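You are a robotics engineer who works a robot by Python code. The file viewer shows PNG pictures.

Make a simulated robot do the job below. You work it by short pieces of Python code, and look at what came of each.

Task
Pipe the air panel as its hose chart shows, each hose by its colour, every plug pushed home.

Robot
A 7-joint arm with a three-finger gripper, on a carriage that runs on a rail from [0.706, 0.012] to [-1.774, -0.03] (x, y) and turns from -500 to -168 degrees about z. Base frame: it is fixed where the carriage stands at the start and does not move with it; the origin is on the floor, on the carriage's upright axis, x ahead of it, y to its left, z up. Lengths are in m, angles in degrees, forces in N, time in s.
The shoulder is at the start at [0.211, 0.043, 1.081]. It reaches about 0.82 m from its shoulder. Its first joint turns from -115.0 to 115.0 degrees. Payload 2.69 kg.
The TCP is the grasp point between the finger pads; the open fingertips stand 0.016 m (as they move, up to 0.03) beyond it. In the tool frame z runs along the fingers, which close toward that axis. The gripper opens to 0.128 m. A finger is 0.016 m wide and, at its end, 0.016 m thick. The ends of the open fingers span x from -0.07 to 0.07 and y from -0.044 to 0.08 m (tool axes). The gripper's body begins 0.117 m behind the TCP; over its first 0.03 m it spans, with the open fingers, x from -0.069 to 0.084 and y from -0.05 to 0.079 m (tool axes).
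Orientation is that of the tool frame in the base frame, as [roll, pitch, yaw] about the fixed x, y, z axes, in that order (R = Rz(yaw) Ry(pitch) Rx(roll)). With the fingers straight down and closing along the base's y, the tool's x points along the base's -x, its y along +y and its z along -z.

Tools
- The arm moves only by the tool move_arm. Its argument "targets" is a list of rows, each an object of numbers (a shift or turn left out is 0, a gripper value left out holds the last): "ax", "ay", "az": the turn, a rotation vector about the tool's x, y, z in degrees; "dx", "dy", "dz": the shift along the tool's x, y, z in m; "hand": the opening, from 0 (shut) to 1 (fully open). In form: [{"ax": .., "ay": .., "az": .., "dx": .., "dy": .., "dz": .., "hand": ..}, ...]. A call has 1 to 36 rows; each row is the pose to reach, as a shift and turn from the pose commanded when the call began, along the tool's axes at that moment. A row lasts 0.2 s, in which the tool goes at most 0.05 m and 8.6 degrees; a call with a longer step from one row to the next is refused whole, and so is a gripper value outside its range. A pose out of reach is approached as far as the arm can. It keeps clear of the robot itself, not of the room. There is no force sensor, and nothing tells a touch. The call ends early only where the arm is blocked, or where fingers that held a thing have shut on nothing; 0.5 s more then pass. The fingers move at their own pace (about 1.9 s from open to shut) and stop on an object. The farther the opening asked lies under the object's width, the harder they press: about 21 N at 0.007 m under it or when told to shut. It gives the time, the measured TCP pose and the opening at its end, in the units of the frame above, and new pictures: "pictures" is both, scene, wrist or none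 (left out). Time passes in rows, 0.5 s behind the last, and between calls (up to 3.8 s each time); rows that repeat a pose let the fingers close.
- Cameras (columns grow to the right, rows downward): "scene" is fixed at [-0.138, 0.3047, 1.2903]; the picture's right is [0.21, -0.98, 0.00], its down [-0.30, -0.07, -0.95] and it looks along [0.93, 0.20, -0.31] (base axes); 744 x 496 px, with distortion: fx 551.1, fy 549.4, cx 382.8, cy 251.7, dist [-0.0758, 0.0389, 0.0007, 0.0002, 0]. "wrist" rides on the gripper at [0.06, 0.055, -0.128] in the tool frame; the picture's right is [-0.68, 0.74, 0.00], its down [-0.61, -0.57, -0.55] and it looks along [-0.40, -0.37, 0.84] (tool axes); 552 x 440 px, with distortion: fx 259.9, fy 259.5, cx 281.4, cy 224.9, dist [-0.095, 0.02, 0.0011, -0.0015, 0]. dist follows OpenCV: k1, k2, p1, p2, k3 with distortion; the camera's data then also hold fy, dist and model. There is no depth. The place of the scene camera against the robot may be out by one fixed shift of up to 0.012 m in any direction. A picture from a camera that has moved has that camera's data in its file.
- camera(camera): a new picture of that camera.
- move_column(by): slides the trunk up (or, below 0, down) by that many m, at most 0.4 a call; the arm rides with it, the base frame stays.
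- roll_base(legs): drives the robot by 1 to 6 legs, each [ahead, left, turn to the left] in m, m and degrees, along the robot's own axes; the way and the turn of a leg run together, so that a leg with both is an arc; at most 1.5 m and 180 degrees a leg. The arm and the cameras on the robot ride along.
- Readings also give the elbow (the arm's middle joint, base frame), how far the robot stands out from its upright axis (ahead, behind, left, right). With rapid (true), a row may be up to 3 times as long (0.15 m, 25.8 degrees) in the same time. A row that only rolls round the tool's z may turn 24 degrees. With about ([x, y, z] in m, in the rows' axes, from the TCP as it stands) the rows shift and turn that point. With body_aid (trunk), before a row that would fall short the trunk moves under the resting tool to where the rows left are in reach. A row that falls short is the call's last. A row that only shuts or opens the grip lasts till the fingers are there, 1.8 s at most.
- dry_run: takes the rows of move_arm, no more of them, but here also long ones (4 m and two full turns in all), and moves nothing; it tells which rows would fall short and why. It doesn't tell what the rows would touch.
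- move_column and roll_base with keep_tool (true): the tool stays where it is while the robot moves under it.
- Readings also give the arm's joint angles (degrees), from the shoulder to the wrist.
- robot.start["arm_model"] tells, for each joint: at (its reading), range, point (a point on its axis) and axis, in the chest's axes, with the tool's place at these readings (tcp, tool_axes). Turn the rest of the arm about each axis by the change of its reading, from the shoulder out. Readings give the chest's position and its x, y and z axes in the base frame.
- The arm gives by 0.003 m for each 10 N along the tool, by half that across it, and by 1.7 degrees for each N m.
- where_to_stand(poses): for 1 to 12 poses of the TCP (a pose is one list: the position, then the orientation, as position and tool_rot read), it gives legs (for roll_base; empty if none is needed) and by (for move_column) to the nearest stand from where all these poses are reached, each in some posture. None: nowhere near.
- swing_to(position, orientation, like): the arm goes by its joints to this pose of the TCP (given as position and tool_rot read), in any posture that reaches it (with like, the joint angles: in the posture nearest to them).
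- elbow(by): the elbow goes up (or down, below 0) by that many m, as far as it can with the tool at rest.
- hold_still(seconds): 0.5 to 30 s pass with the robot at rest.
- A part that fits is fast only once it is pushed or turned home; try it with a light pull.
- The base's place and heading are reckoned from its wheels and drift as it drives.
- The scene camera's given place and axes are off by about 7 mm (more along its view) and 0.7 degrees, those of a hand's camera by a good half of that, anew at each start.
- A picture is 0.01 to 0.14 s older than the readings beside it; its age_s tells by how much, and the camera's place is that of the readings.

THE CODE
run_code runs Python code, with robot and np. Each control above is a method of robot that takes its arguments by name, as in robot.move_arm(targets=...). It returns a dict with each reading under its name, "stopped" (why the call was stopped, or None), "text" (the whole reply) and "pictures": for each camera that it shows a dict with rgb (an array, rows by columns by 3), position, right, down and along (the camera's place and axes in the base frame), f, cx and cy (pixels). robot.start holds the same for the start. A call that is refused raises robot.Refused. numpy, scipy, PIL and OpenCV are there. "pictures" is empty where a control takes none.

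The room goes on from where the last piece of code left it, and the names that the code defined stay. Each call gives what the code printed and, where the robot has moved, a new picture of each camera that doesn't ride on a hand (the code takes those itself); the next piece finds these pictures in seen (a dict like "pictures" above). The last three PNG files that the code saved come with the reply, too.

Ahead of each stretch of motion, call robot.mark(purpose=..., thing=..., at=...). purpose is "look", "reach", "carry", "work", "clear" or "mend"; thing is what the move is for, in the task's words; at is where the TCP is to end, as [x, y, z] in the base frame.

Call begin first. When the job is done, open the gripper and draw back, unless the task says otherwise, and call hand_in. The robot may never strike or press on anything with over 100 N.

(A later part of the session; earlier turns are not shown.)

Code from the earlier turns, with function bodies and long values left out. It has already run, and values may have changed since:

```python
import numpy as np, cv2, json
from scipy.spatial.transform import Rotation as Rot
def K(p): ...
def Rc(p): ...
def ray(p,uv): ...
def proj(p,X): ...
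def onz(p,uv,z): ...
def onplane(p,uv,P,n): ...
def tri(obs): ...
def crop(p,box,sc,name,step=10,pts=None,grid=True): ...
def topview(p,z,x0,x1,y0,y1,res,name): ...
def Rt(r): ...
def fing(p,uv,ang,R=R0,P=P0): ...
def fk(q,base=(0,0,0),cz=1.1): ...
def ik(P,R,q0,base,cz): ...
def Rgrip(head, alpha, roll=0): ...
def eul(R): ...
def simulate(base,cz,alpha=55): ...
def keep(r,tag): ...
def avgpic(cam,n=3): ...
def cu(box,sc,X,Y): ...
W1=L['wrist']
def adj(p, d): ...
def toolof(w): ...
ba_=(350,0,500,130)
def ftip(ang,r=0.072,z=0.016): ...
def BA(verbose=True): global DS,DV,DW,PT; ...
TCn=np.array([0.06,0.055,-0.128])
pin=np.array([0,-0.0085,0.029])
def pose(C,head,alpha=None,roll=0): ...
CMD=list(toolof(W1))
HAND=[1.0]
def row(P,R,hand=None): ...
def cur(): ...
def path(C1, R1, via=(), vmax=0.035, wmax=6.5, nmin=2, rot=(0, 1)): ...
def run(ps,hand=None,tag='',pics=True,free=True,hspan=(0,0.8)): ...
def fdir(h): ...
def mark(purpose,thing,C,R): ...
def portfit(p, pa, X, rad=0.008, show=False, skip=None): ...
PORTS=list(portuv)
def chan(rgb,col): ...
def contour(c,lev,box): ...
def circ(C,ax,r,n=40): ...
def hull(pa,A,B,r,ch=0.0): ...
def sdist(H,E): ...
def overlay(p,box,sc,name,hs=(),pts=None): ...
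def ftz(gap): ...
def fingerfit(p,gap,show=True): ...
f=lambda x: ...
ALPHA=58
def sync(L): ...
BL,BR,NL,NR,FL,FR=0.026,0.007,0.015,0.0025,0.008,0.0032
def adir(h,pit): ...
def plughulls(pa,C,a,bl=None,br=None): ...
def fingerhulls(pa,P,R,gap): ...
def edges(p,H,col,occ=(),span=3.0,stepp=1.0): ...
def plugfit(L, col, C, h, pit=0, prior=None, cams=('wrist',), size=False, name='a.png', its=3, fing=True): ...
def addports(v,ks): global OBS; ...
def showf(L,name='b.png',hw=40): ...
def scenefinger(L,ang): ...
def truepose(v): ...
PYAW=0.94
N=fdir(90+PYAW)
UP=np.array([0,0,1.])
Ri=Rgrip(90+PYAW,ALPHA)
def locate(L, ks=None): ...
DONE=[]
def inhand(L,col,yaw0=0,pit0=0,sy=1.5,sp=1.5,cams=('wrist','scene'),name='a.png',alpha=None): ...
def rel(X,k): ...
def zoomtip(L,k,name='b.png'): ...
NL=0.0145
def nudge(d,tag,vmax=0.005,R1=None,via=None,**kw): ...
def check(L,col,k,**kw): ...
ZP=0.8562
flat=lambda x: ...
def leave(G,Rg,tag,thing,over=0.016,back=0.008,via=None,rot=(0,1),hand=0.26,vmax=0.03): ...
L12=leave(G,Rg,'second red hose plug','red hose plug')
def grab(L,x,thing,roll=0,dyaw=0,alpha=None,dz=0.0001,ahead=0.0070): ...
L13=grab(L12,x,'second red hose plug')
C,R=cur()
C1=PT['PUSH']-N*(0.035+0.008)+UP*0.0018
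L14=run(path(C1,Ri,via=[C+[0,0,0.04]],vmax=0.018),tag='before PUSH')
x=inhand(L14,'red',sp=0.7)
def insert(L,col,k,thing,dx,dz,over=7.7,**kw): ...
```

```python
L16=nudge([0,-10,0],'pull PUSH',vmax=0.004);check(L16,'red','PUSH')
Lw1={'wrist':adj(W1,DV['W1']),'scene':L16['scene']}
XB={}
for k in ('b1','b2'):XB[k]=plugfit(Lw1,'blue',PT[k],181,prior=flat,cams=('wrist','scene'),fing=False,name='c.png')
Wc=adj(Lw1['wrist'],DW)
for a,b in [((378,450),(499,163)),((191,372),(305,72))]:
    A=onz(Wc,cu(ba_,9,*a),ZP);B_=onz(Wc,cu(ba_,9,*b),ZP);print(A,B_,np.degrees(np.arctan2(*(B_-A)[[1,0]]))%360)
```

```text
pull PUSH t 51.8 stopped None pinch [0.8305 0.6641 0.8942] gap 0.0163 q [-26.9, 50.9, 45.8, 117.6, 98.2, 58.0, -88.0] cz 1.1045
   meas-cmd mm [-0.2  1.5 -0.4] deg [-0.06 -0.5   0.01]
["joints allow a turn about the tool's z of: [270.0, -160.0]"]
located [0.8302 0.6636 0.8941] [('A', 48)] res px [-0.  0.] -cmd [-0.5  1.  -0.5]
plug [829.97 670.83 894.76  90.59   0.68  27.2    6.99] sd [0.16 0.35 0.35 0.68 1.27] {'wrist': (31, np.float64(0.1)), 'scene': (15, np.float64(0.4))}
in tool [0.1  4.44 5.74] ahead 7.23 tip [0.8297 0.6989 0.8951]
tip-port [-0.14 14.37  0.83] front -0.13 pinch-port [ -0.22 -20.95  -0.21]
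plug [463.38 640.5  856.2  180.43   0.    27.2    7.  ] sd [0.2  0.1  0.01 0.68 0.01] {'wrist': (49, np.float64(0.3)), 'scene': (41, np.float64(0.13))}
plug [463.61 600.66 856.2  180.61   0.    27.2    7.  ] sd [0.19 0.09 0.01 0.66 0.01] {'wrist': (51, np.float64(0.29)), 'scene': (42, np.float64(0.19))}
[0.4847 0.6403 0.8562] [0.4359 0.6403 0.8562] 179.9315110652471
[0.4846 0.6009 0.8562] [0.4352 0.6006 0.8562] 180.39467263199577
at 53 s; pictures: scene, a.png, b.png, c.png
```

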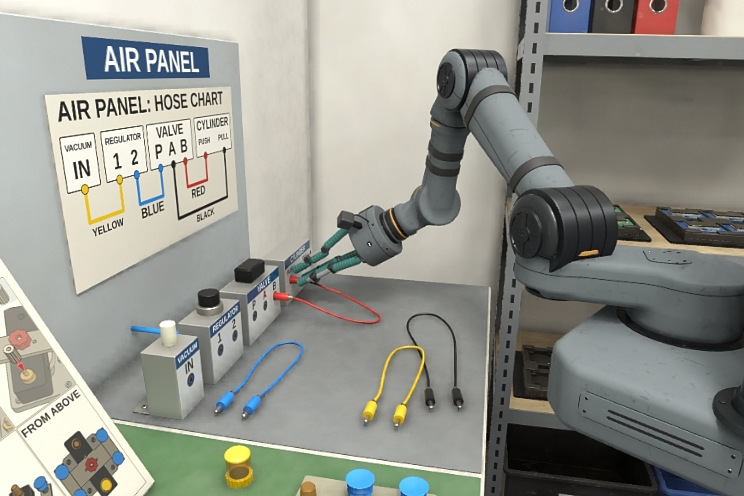

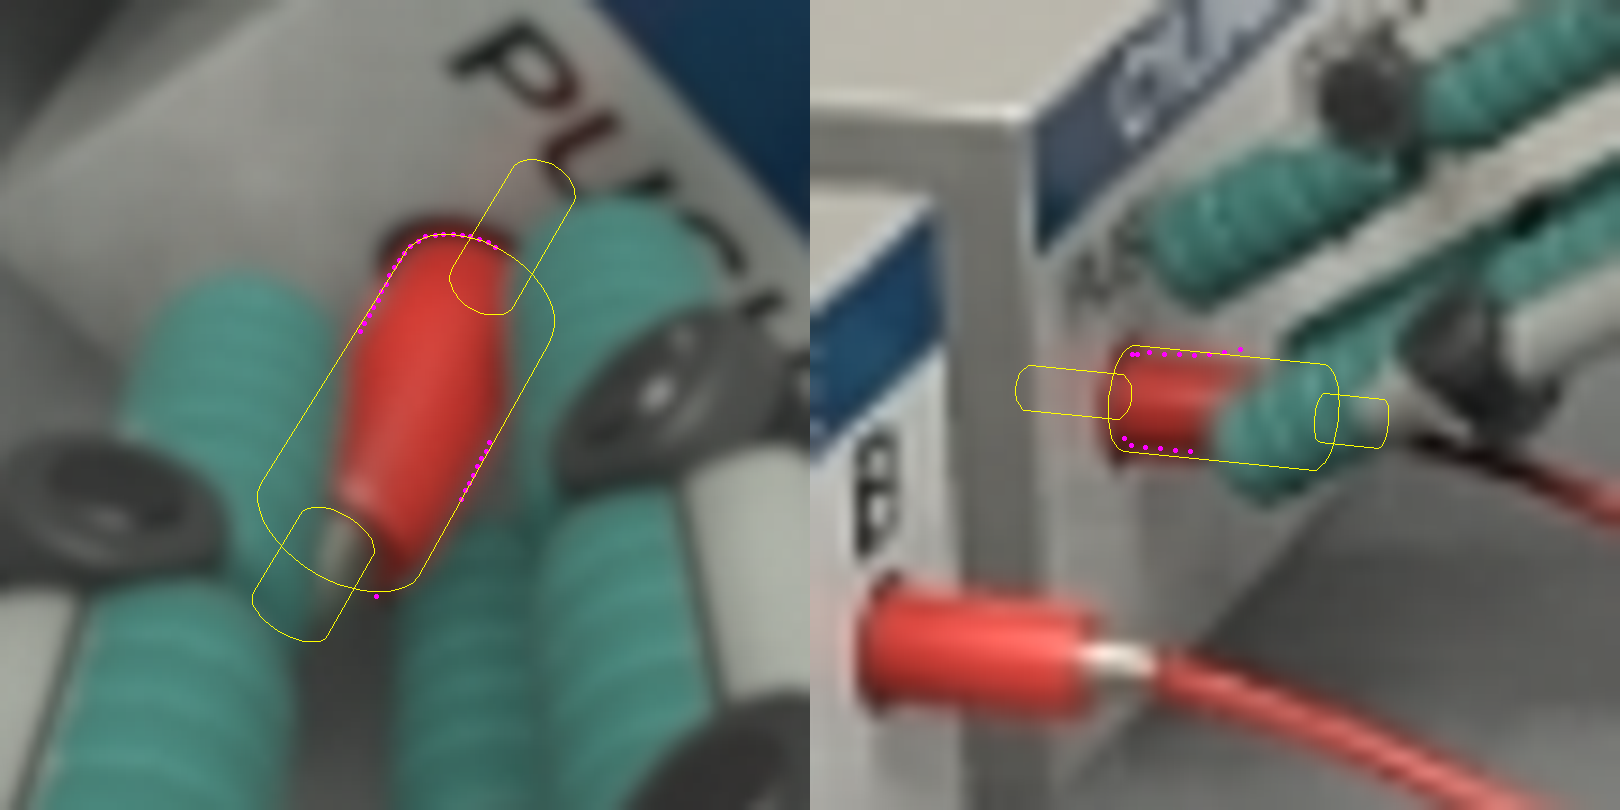

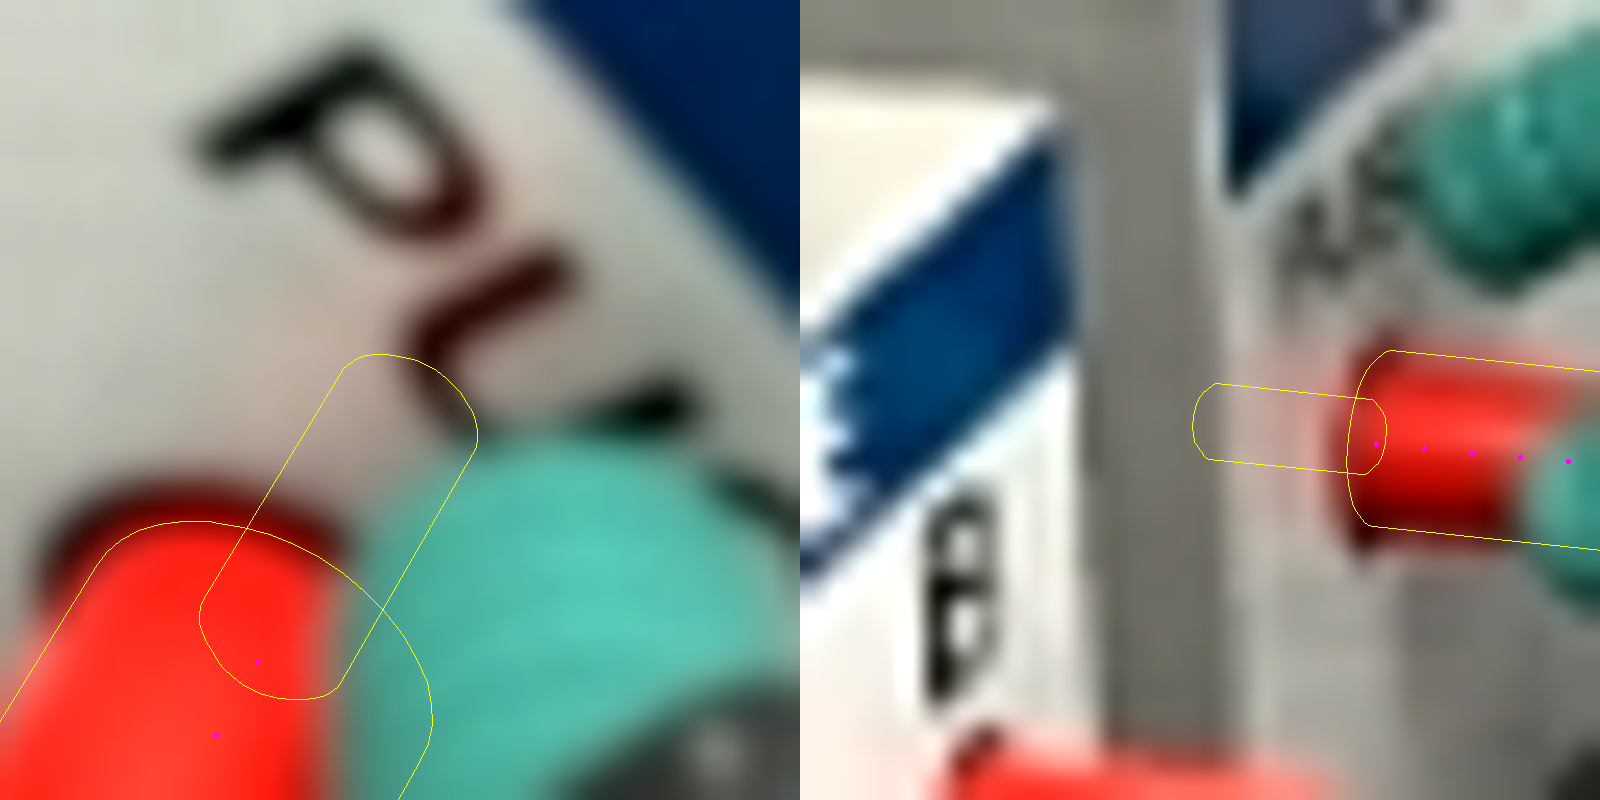

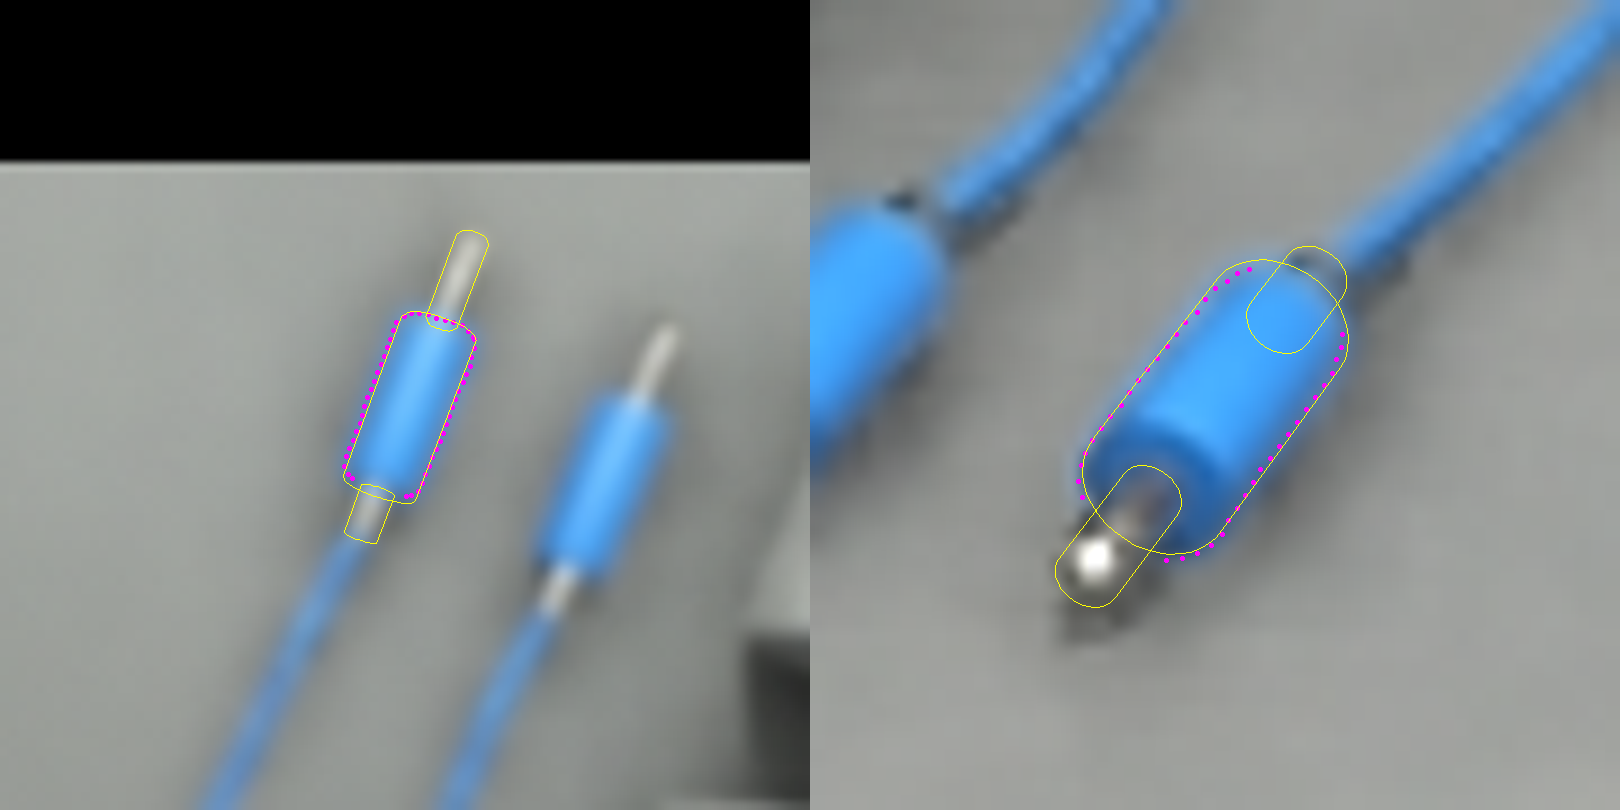

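```python
DONE.append('PUSH')
def handpts(gap):
    o=[];r=gap/2+.008;z=ftz(gap);Z=np.array([0,0,1.])
    for ang in (-150,-30,90):
        for zz in np.linspace(z,z-.08,6):o.append(circ(ftip(ang,r,zz),Z,.008,16))
        t=ftip(ang+90,1,0)
        for zz in (z-.04,z-.082):
            for sg in(-1,1):o.append(circ(ftip(ang,r+.009,zz)+sg*.0098*t,t,.0082,16))
        for u in np.linspace(0,1,5):o.append(circ(ftip(ang,r+.009+(0.04-r-.009)*u,z-.082+(-.125-z+.082)*u),Z,.0095,16))
    for zz in np.linspace(-.117,-.19,5):o.append(circ(Z*zz,Z,.054,48))
    for zz in np.linspace(-.19,-.32,6):o.append(circ(Z*zz,Z,.048,24))
    o.append([ftip(150,rr,zz)+tt*ftip(240,1,0) for rr in(.05,.06,.071) for zz in(-.12,-.15,-.185) for tt in(-.02,0,.02)])
    o.append(TCn+0.018*np.array([[a,b,c] for a in(-1,1) for b in(-1,1) for c in(-1,1)]))
    return np.vstack(o)
def clear(ps,gap):
    H=handpts(gap);out=[]
    for P,R in ps:
        X=P+H@R.T;y=(X-PT['A'])@N
        d1=np.where(X[:,2]<0.944,-y,np.hypot(np.minimum(y,0),X[:,2]-0.944))
        d2=np.where(X[:,2]<0.977,0.006-y,np.hypot(np.minimum(y-0.006,0),X[:,2]-0.977))
        out.append((round(min(d1.min(),d2.min())*1e3),round((X[:,2].min()-(ZP-BR))*1e3)))
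    return out
G=XB['b1'][:3]/1e3-0.007*fdir(180.3)+UP*0.0016;Rg=Rgrip(174.3,ALPHA,-6)
print(clear([(G-Rg@pin,Rg)],0.023))
save=[CMD[0].copy(),CMD[1].copy()];C,R=cur();C1=C-N*0.025+UP*0.018;CMD[0]=C1-R@pin
T=G+UP*0.02-fdir(174.3)*0.008
viaB=[C1+[-0.02,-0.08,0.05],T+[0.03,-0.05,0.09]]
ps=path(T,Rg,via=viaB,vmax=0.035);CMD[0],CMD[1]=save
print(len(ps),clear(ps,0.03))
print(robot.dry_run(targets=[row(*p_) for p_ in ps+[(G-Rg@pin,Rg)]])['text'])
c=adj(L16['scene'],DS);crop(L16['scene'],(280,170,440,300),8,'a.png',pts=proj(c,L16['P']+handpts(0.0163)[-410:]@L16['R'].T),grid=False)
```

```text
[(-3, -1)]
15 [(32, 57), (44, 64), (59, 73), (70, 80), (77, 85), (78, 88), (75, 88), (71, 86), (64, 82), (56, 75), (46, 65), (35, 52), (21, 36), (11, 24), (6, 17)]
every row is in reach
at 55 s; pictures: scene, a.png
```

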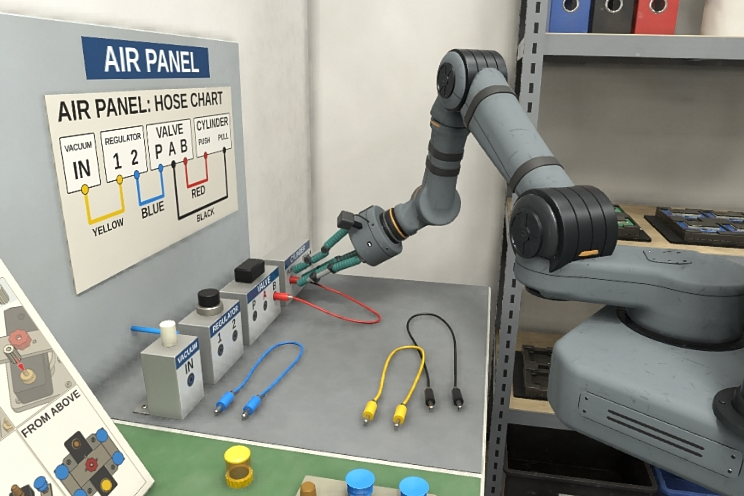

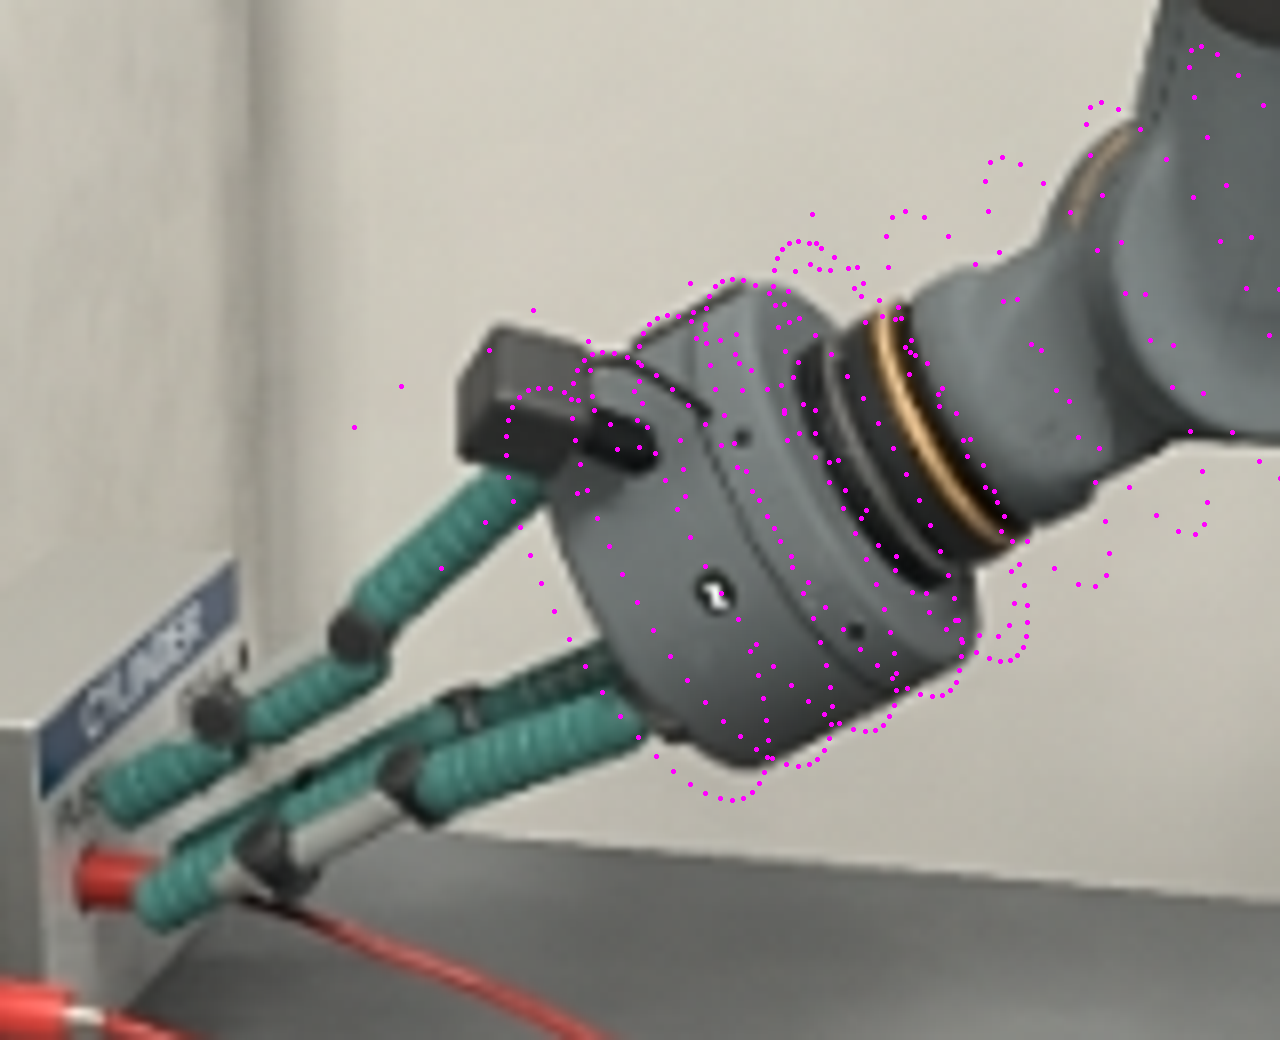

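```python
xr=(PT['1'][0]+PT['2'][0])/2
BOX=[(0.41,0.96,0,0.944),(xr-.022,xr+.022,0.002,0.956),(xr-.018,xr+.018,0.006,0.975),(0.662,0.738,0.007,0.968),(0.434,0.458,0.012,0.977)]
def clear(ps,gap,each=False):
    H=handpts(gap);out=[]
    for P,R in ps:
        X=P+H@R.T;y=(X-PT['A'])@N;ds=[]
        for x0,x1,y0,z1 in BOX:
            q=np.c_[np.maximum(x0-X[:,0],X[:,0]-x1),y0-y,X[:,2]-z1];d=np.linalg.norm(np.maximum(q,0),axis=1)+np.minimum(q.max(1),0);ds.append(round(d.min()*1e3))
        out.append((ds if each else min(ds),round((X[:,2].min()-(ZP-BR))*1e3)))
    return out
for yw,ro in [(6,6),(7,7),(8,6),(8,8)]:
    R_=Rgrip(180.3-yw,ALPHA,-ro);print(yw,ro,clear([(G-R_@pin,R_)],0.023,True))
```

```text
6 6 [([7, 13, 10, 28, 29], -1)]
7 7 [([9, 15, 13, 33, 30], -1)]
8 6 [([9, 16, 13, 34, 30], -1)]
8 8 [([10, 17, 16, 37, 30], -2)]
at 55 s; pictures: none, as the robot has not moved
```

```python
CMD[0]=CMD[0]+[-0.0005,-0.001,-0.0005]
L17=leave(G,Rg,'first blue hose plug','red hose plug',over=0.02,via=viaB,vmax=0.035,hand=0.24)
locate(L17);x=plugfit(L17,'blue',XB['b1'][:3]/1e3,180.3,prior=flat)
crop(L17['wrist'],(130,0,552,360),3,'b.png',grid=False,pts=proj(adj(L17['wrist'],DW),[PT[k] for k in ('IN','1','2')]));showf(L17,'c.png')
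```

```text
let go t 56.5 stopped None pinch [0.8299 0.6399 0.9111] gap 0.0264 q [-26.0, 53.4, 41.4, 122.5, 94.5, 59.5, -88.5] cz 1.1045
   meas-cmd mm [-0.7  3.2 -0.9] deg [-0.09 -0.5   0.06]
["joints allow a turn about the tool's z of: [270.0, -150.0]"]
first blue hose plug t 59.8 stopped None pinch [0.4774 0.6401 0.8766] gap 0.0296 q [-25.0, 17.3, 58.1, 90.1, 37.2, 83.0, -87.7] cz 1.1046
   meas-cmd mm [-0.9  0.9 -1.2] deg [-0.2  -0.21  0.13]
["joints allow a turn about the tool's z of: [260.0, -80.0]"]
located [0.4797 0.6393 0.8759] [('2', 34)] res px [-0.   0.1] -cmd [ 1.4  0.3 -1.8]
plug [463.09 640.07 856.2  179.54  -0.    27.2    7.  ] sd [0.12 0.06 0.01 0.42 0.01] {'wrist': (59, np.float64(0.09))}
at 60 s; pictures: scene, a.png, b.png, c.png
```

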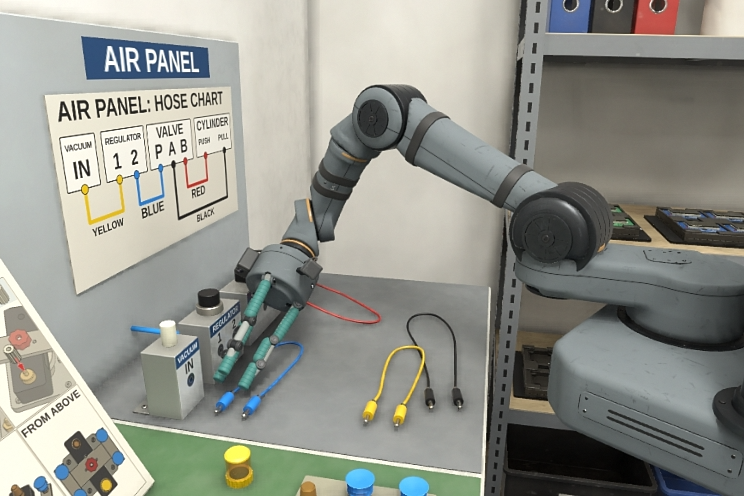

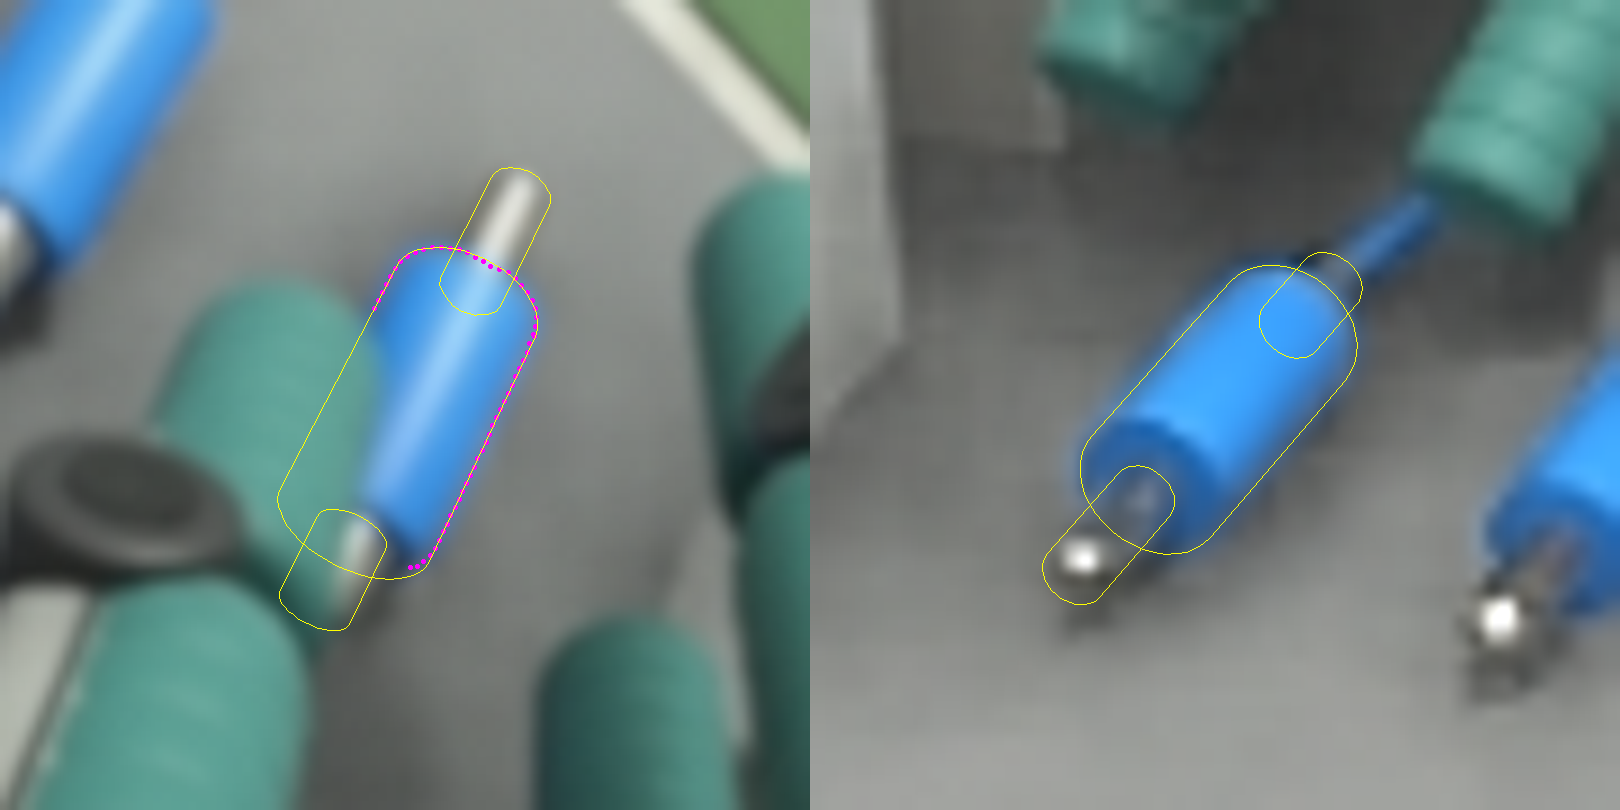

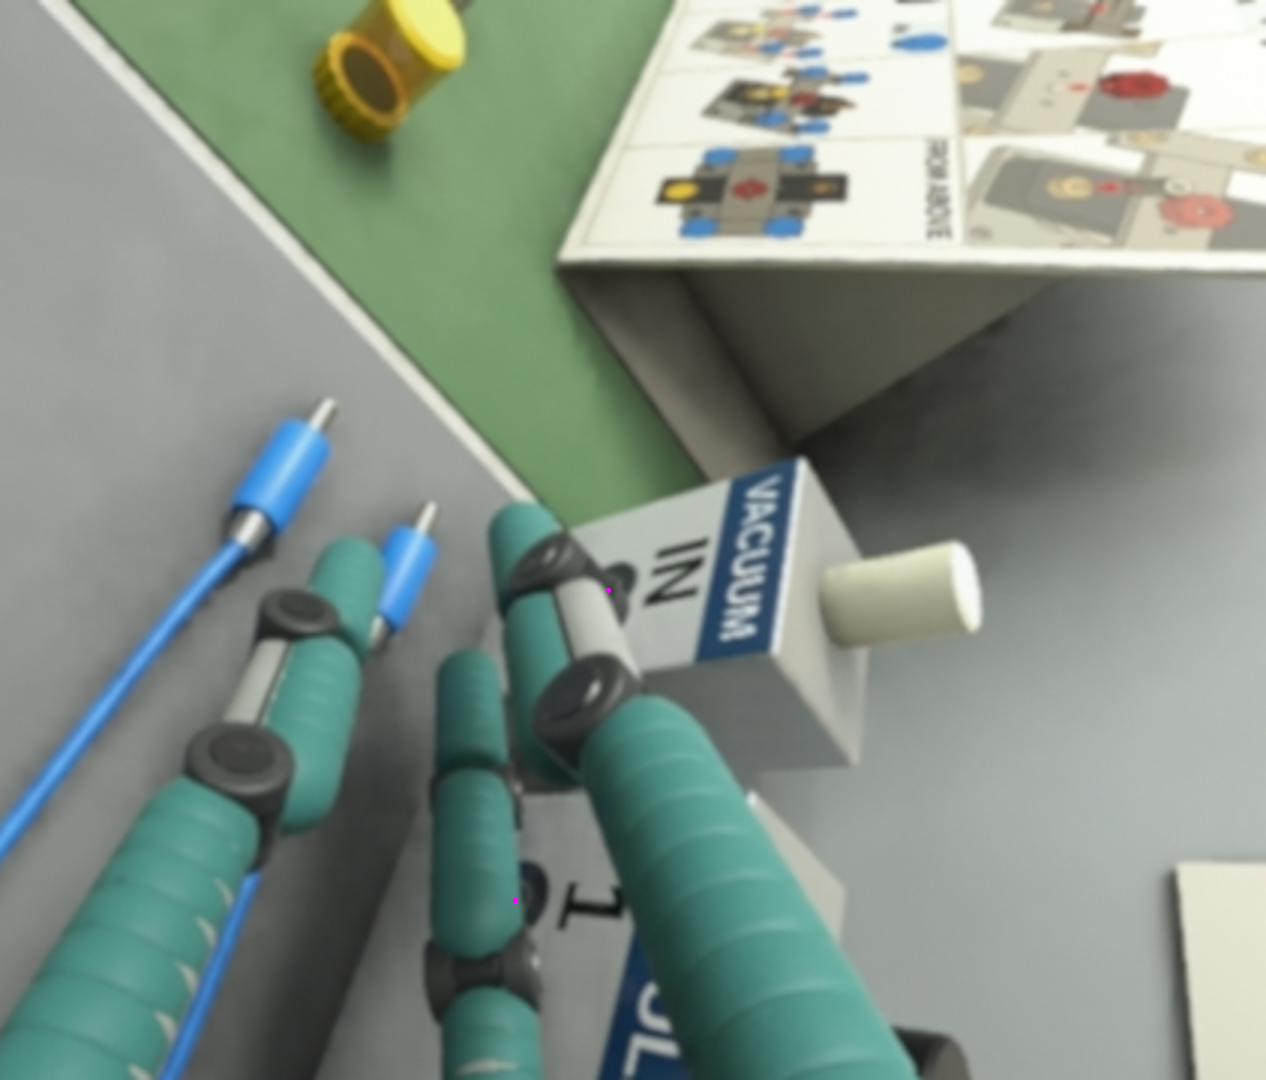

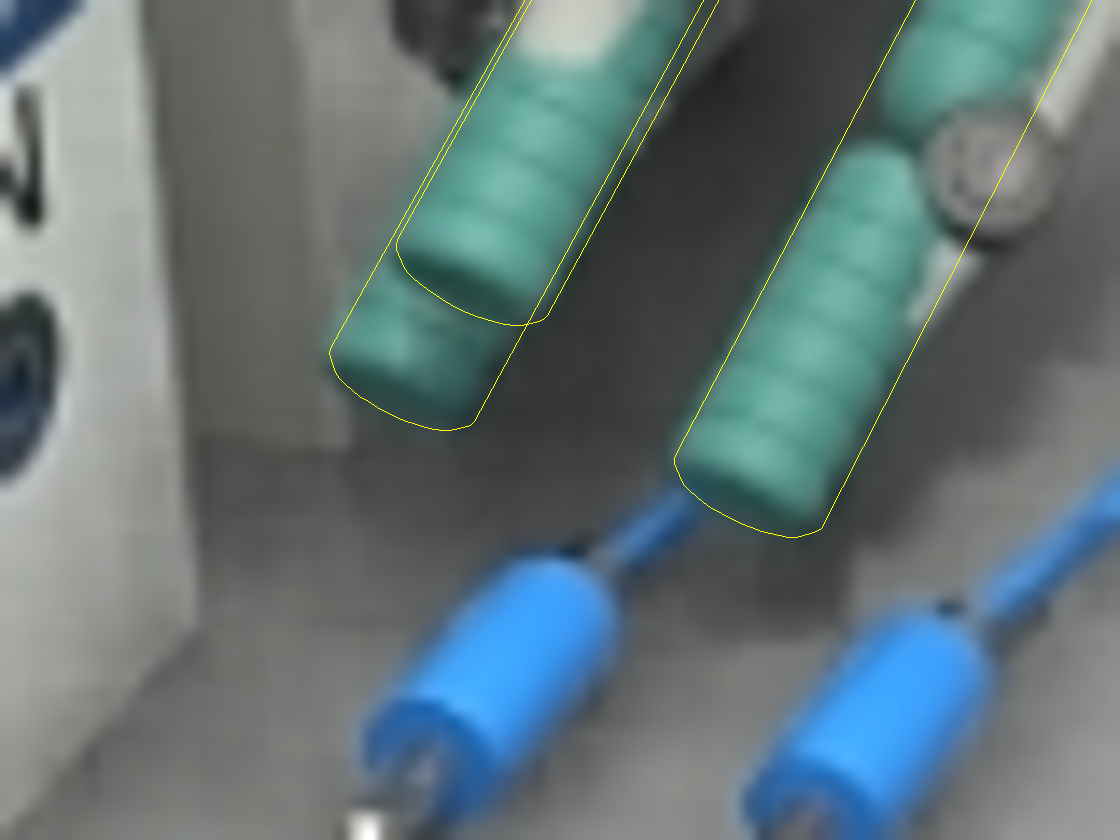

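```python
x[3]=180.0
L18=grab(L17,x,'first blue hose plug',roll=-6,dyaw=-6,dz=0.0014)
locate(L18);x=inhand(L18,'blue',yaw0=4,sy=4,sp=0.5)
```

```text
grip t 66.2 stopped None pinch [0.4676 0.6402 0.858 ] gap 0.0166 q [-26.0, 17.6, 60.7, 90.3, 40.0, 80.8, -89.3] cz 1.1045
   meas-cmd mm [-2.5  0.2  0.4] deg [-0.22  0.04 -0.02]
["joints allow a turn about the tool's z of: [260.0, -80.0]"]
located [0.4708 0.641  0.8576] [('IN', 48), ('1', 31)] res px [ 0.1 -0.  -0.1  0.1] -cmd [0.7 1.  0.1]
plug [462.6  641.39 856.09 179.26  -0.05  27.2    6.99] sd [0.21 0.16 0.23 0.66 0.49] {'wrist': (37, np.float64(0.09)), 'scene': (27, np.float64(0.11))}
in tool [0.62 3.08 7.77] ahead 8.23 tip [0.4345 0.6418 0.8561]
at 67 s; pictures: scene, a.png
```

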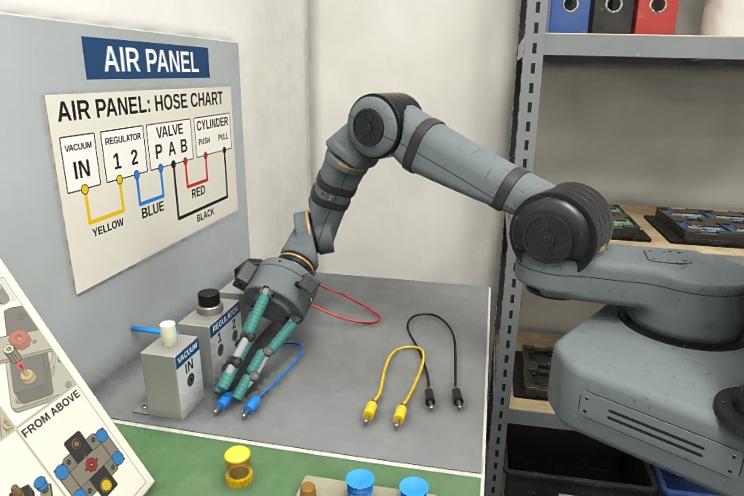

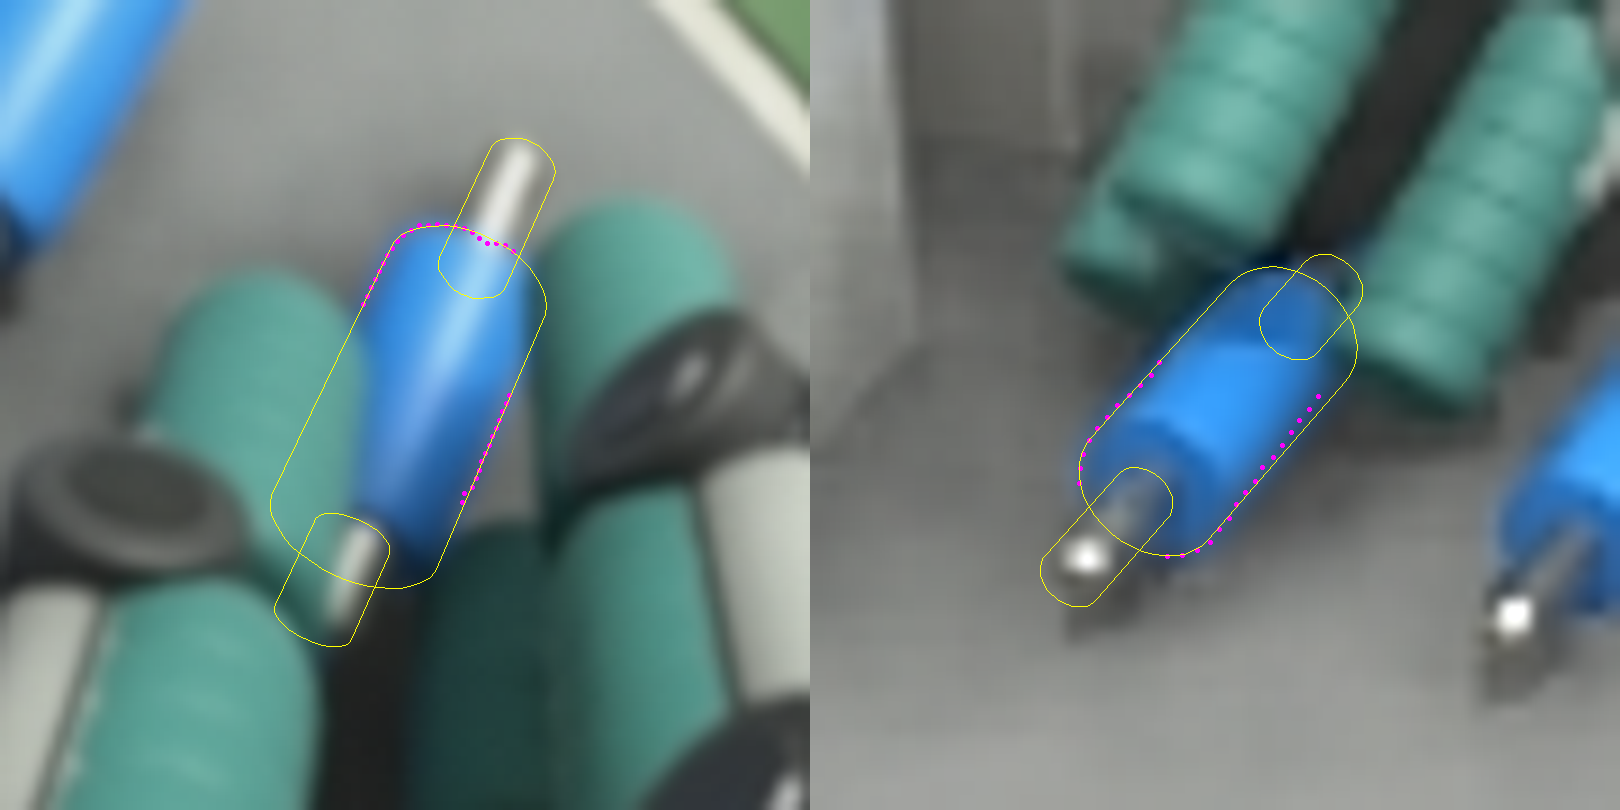

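```python
def carry(L,col,k,thing,via,unroll=0,dist=0.009,vmax=0.03,go=True):
    global AXT
    AXT=L['R'].T@L['ax'];tipT=L['R'].T@(L['tip']-L['C'])
    h=np.degrees(np.arctan2(L['ax'][1],L['ax'][0]))%360
    R1=Rot.from_rotvec(N*np.radians(unroll)).as_matrix()@Rot.from_euler('z',90+PYAW-h,degrees=True).as_matrix()@CMD[1]
    C1=PT[k]-N*dist-R1@tipT+UP*0.001;C,R=cur()
    ps=path(C1,R1,via=via(C,C1),vmax=vmax);cl=clear(ps,0.0165);print(len(ps),cl)
    print('tip off face',[round(-(P_+R_@(pin+tipT)-PT[k])@N*1e3) for P_,R_ in ps])
    if not go or min(c[0] for c in cl)<5:return
    mark('carry',thing,C1,R1)
    La=run(ps,tag='before '+k);locate(La);inhand(La,col,sp=0.8,sy=1.0,**axprior(La));print('tip-port',rel(La['tip'],k),'pinch-port',rel(La['C'],k));zoomtip(La,k);return La
def axprior(L):
    al=np.radians(ALPHA);a0=L['R']@np.array([0,np.cos(al),np.sin(al)]);a=L['R']@AXT
    return dict(yaw0=(np.degrees(np.arctan2(a[1],a[0])-np.arctan2(a0[1],a0[0]))+180)%360-180,pit0=np.degrees(np.arcsin(a[2])-np.arcsin(a0[2])))
L19=carry(L18,'blue','P','blue hose plug to valve P',lambda C,C1:[C+[0.0,-0.005,0.07],C1+[-0.03,-0.06,0.01]],unroll=6)
```

```text
16 [(13, 5), (17, 14), (23, 25), (28, 34), (34, 41), (40, 46), (46, 49), (51, 51), (54, 51), (55, 51), (54, 50), (52, 48), (47, 46), (39, 44), (32, 42), (28, 41)]
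tip off face [36, 35, 34, 35, 36, 37, 39, 40, 40, 40, 38, 34, 28, 20, 13, 9]
before P t 70.5 stopped None pinch [0.6545 0.6366 0.8974] gap 0.0166 q [-68.6, 80.0, 39.3, 135.1, 122.9, 62.2, -102.5] cz 1.0986
   meas-cmd mm [-1.7  0.3  0.6] deg [ 0.08  0.05 -0.03]
["joints allow a turn about the tool's z of: [280.0, -90.0]"]
located [0.6556 0.6365 0.8974] [('1', 48), ('2', 48), ('P', 46), ('PULL', 48)] res px [ 0.  -0.  -0.  -0.1  0.1  0.2 -0.1 -0. ] -cmd [-0.5  0.2  0.6]
plug [655.4  644.36 896.13  91.55  -0.23  27.2    7.  ] sd [0.15 0.27 0.28 0.55 0.73] {'wrist': (37, np.float64(0.09)), 'scene': (17, np.float64(0.2))}
in tool [0.83 3.13 7.27] ahead 7.86 tip [0.6546 0.6724 0.896 ]
tip-port [-1.02 -9.11  1.81] pinch-port [ -0.62 -45.07   3.19]
at 71 s; pictures: scene, a.png, b.png
```

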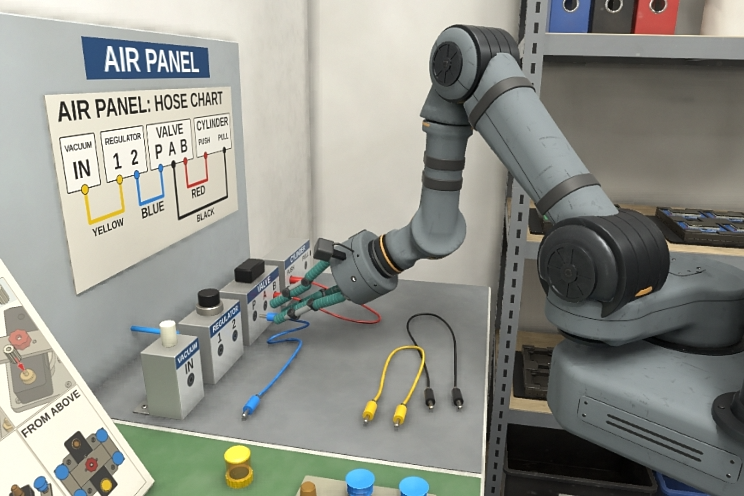

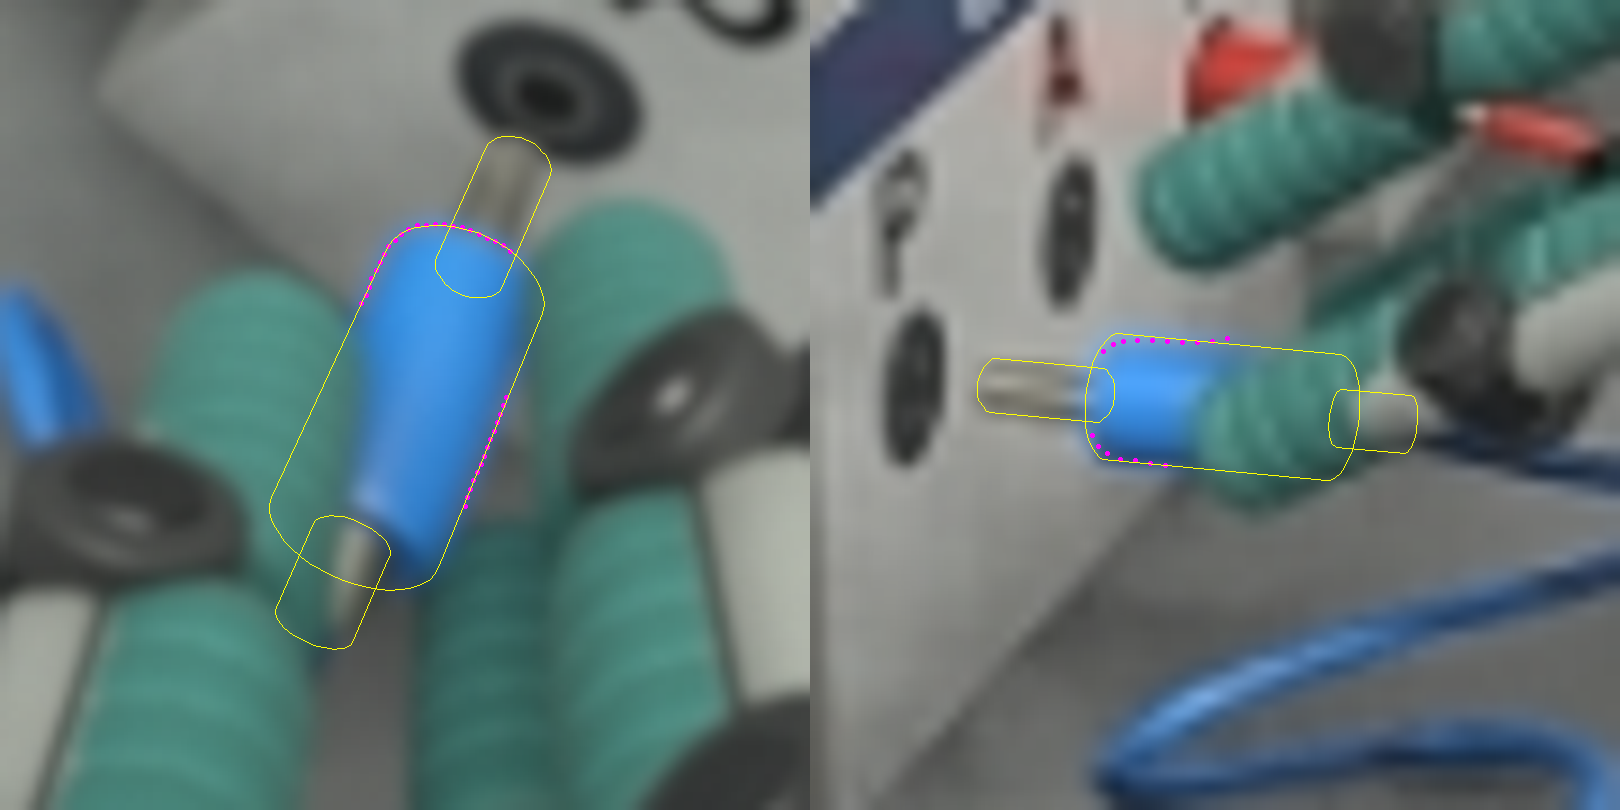

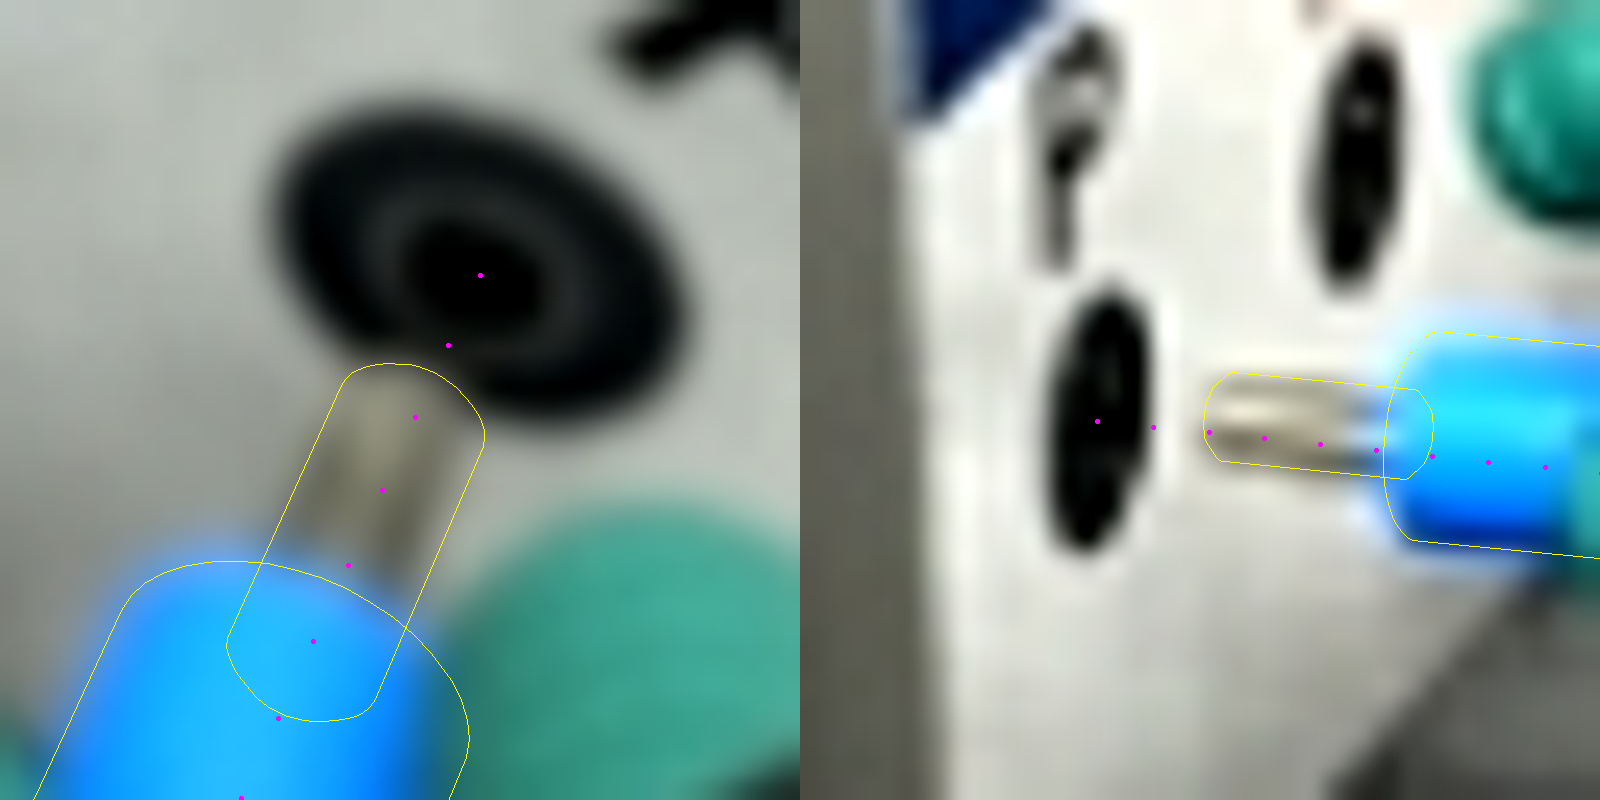

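```python
L20=insert(L19,'blue','P','blue hose plug into valve P',1.0,-1.6,**axprior(L19))
```

```text
enter P t 72.9 stopped None pinch [0.6556 0.651  0.8957] gap 0.0166 q [-68.0, 77.2, 40.2, 132.5, 125.0, 60.2, -100.7] cz 1.0972
   meas-cmd mm [-1.3 -1.7  0.6] deg [-0.24  0.11 -0.26]
["joints allow a turn about the tool's z of: [280.0, -90.0]"]
located [0.6559 0.6508 0.895 ] [('1', 48), ('2', 48), ('PULL', 44)] res px [-0.1 -0.   0.1  0.1 -0.  -0. ] -cmd [-1.1 -2.  -0.2]
depth 5.1
home P t 75.0 stopped None pinch [0.6546 0.6599 0.8942] gap 0.0166 q [-67.2, 74.8, 40.4, 130.5, 126.4, 57.6, -98.6] cz 1.0982
   meas-cmd mm [-2.  -7.4 -0.2] deg [-0.68  0.07 -0.11]
["joints allow a turn about the tool's z of: [280.0, -100.0]"]
located [0.6552 0.6604 0.8949] [('1', 48), ('2', 48), ('PULL', 48)] res px [-0.  -0.   0.   0.  -0.1  0. ] -cmd [-1.5 -6.9  0.4]
plug [654.84 667.83 894.6   90.38   0.77  27.2    6.99] sd [0.16 0.28 0.31 0.69 1.2 ] {'wrist': (36, np.float64(0.1)), 'scene': (16, np.float64(0.2))}
in tool [0.89 3.8  6.28] ahead 7.38 tip [0.6547 0.6959 0.895 ]
tip-port [-0.62 14.37  0.77] front -0.13 pinch-port [ -0.69 -21.12   0.65]
at 76 s; pictures: scene, a.png, b.png
```

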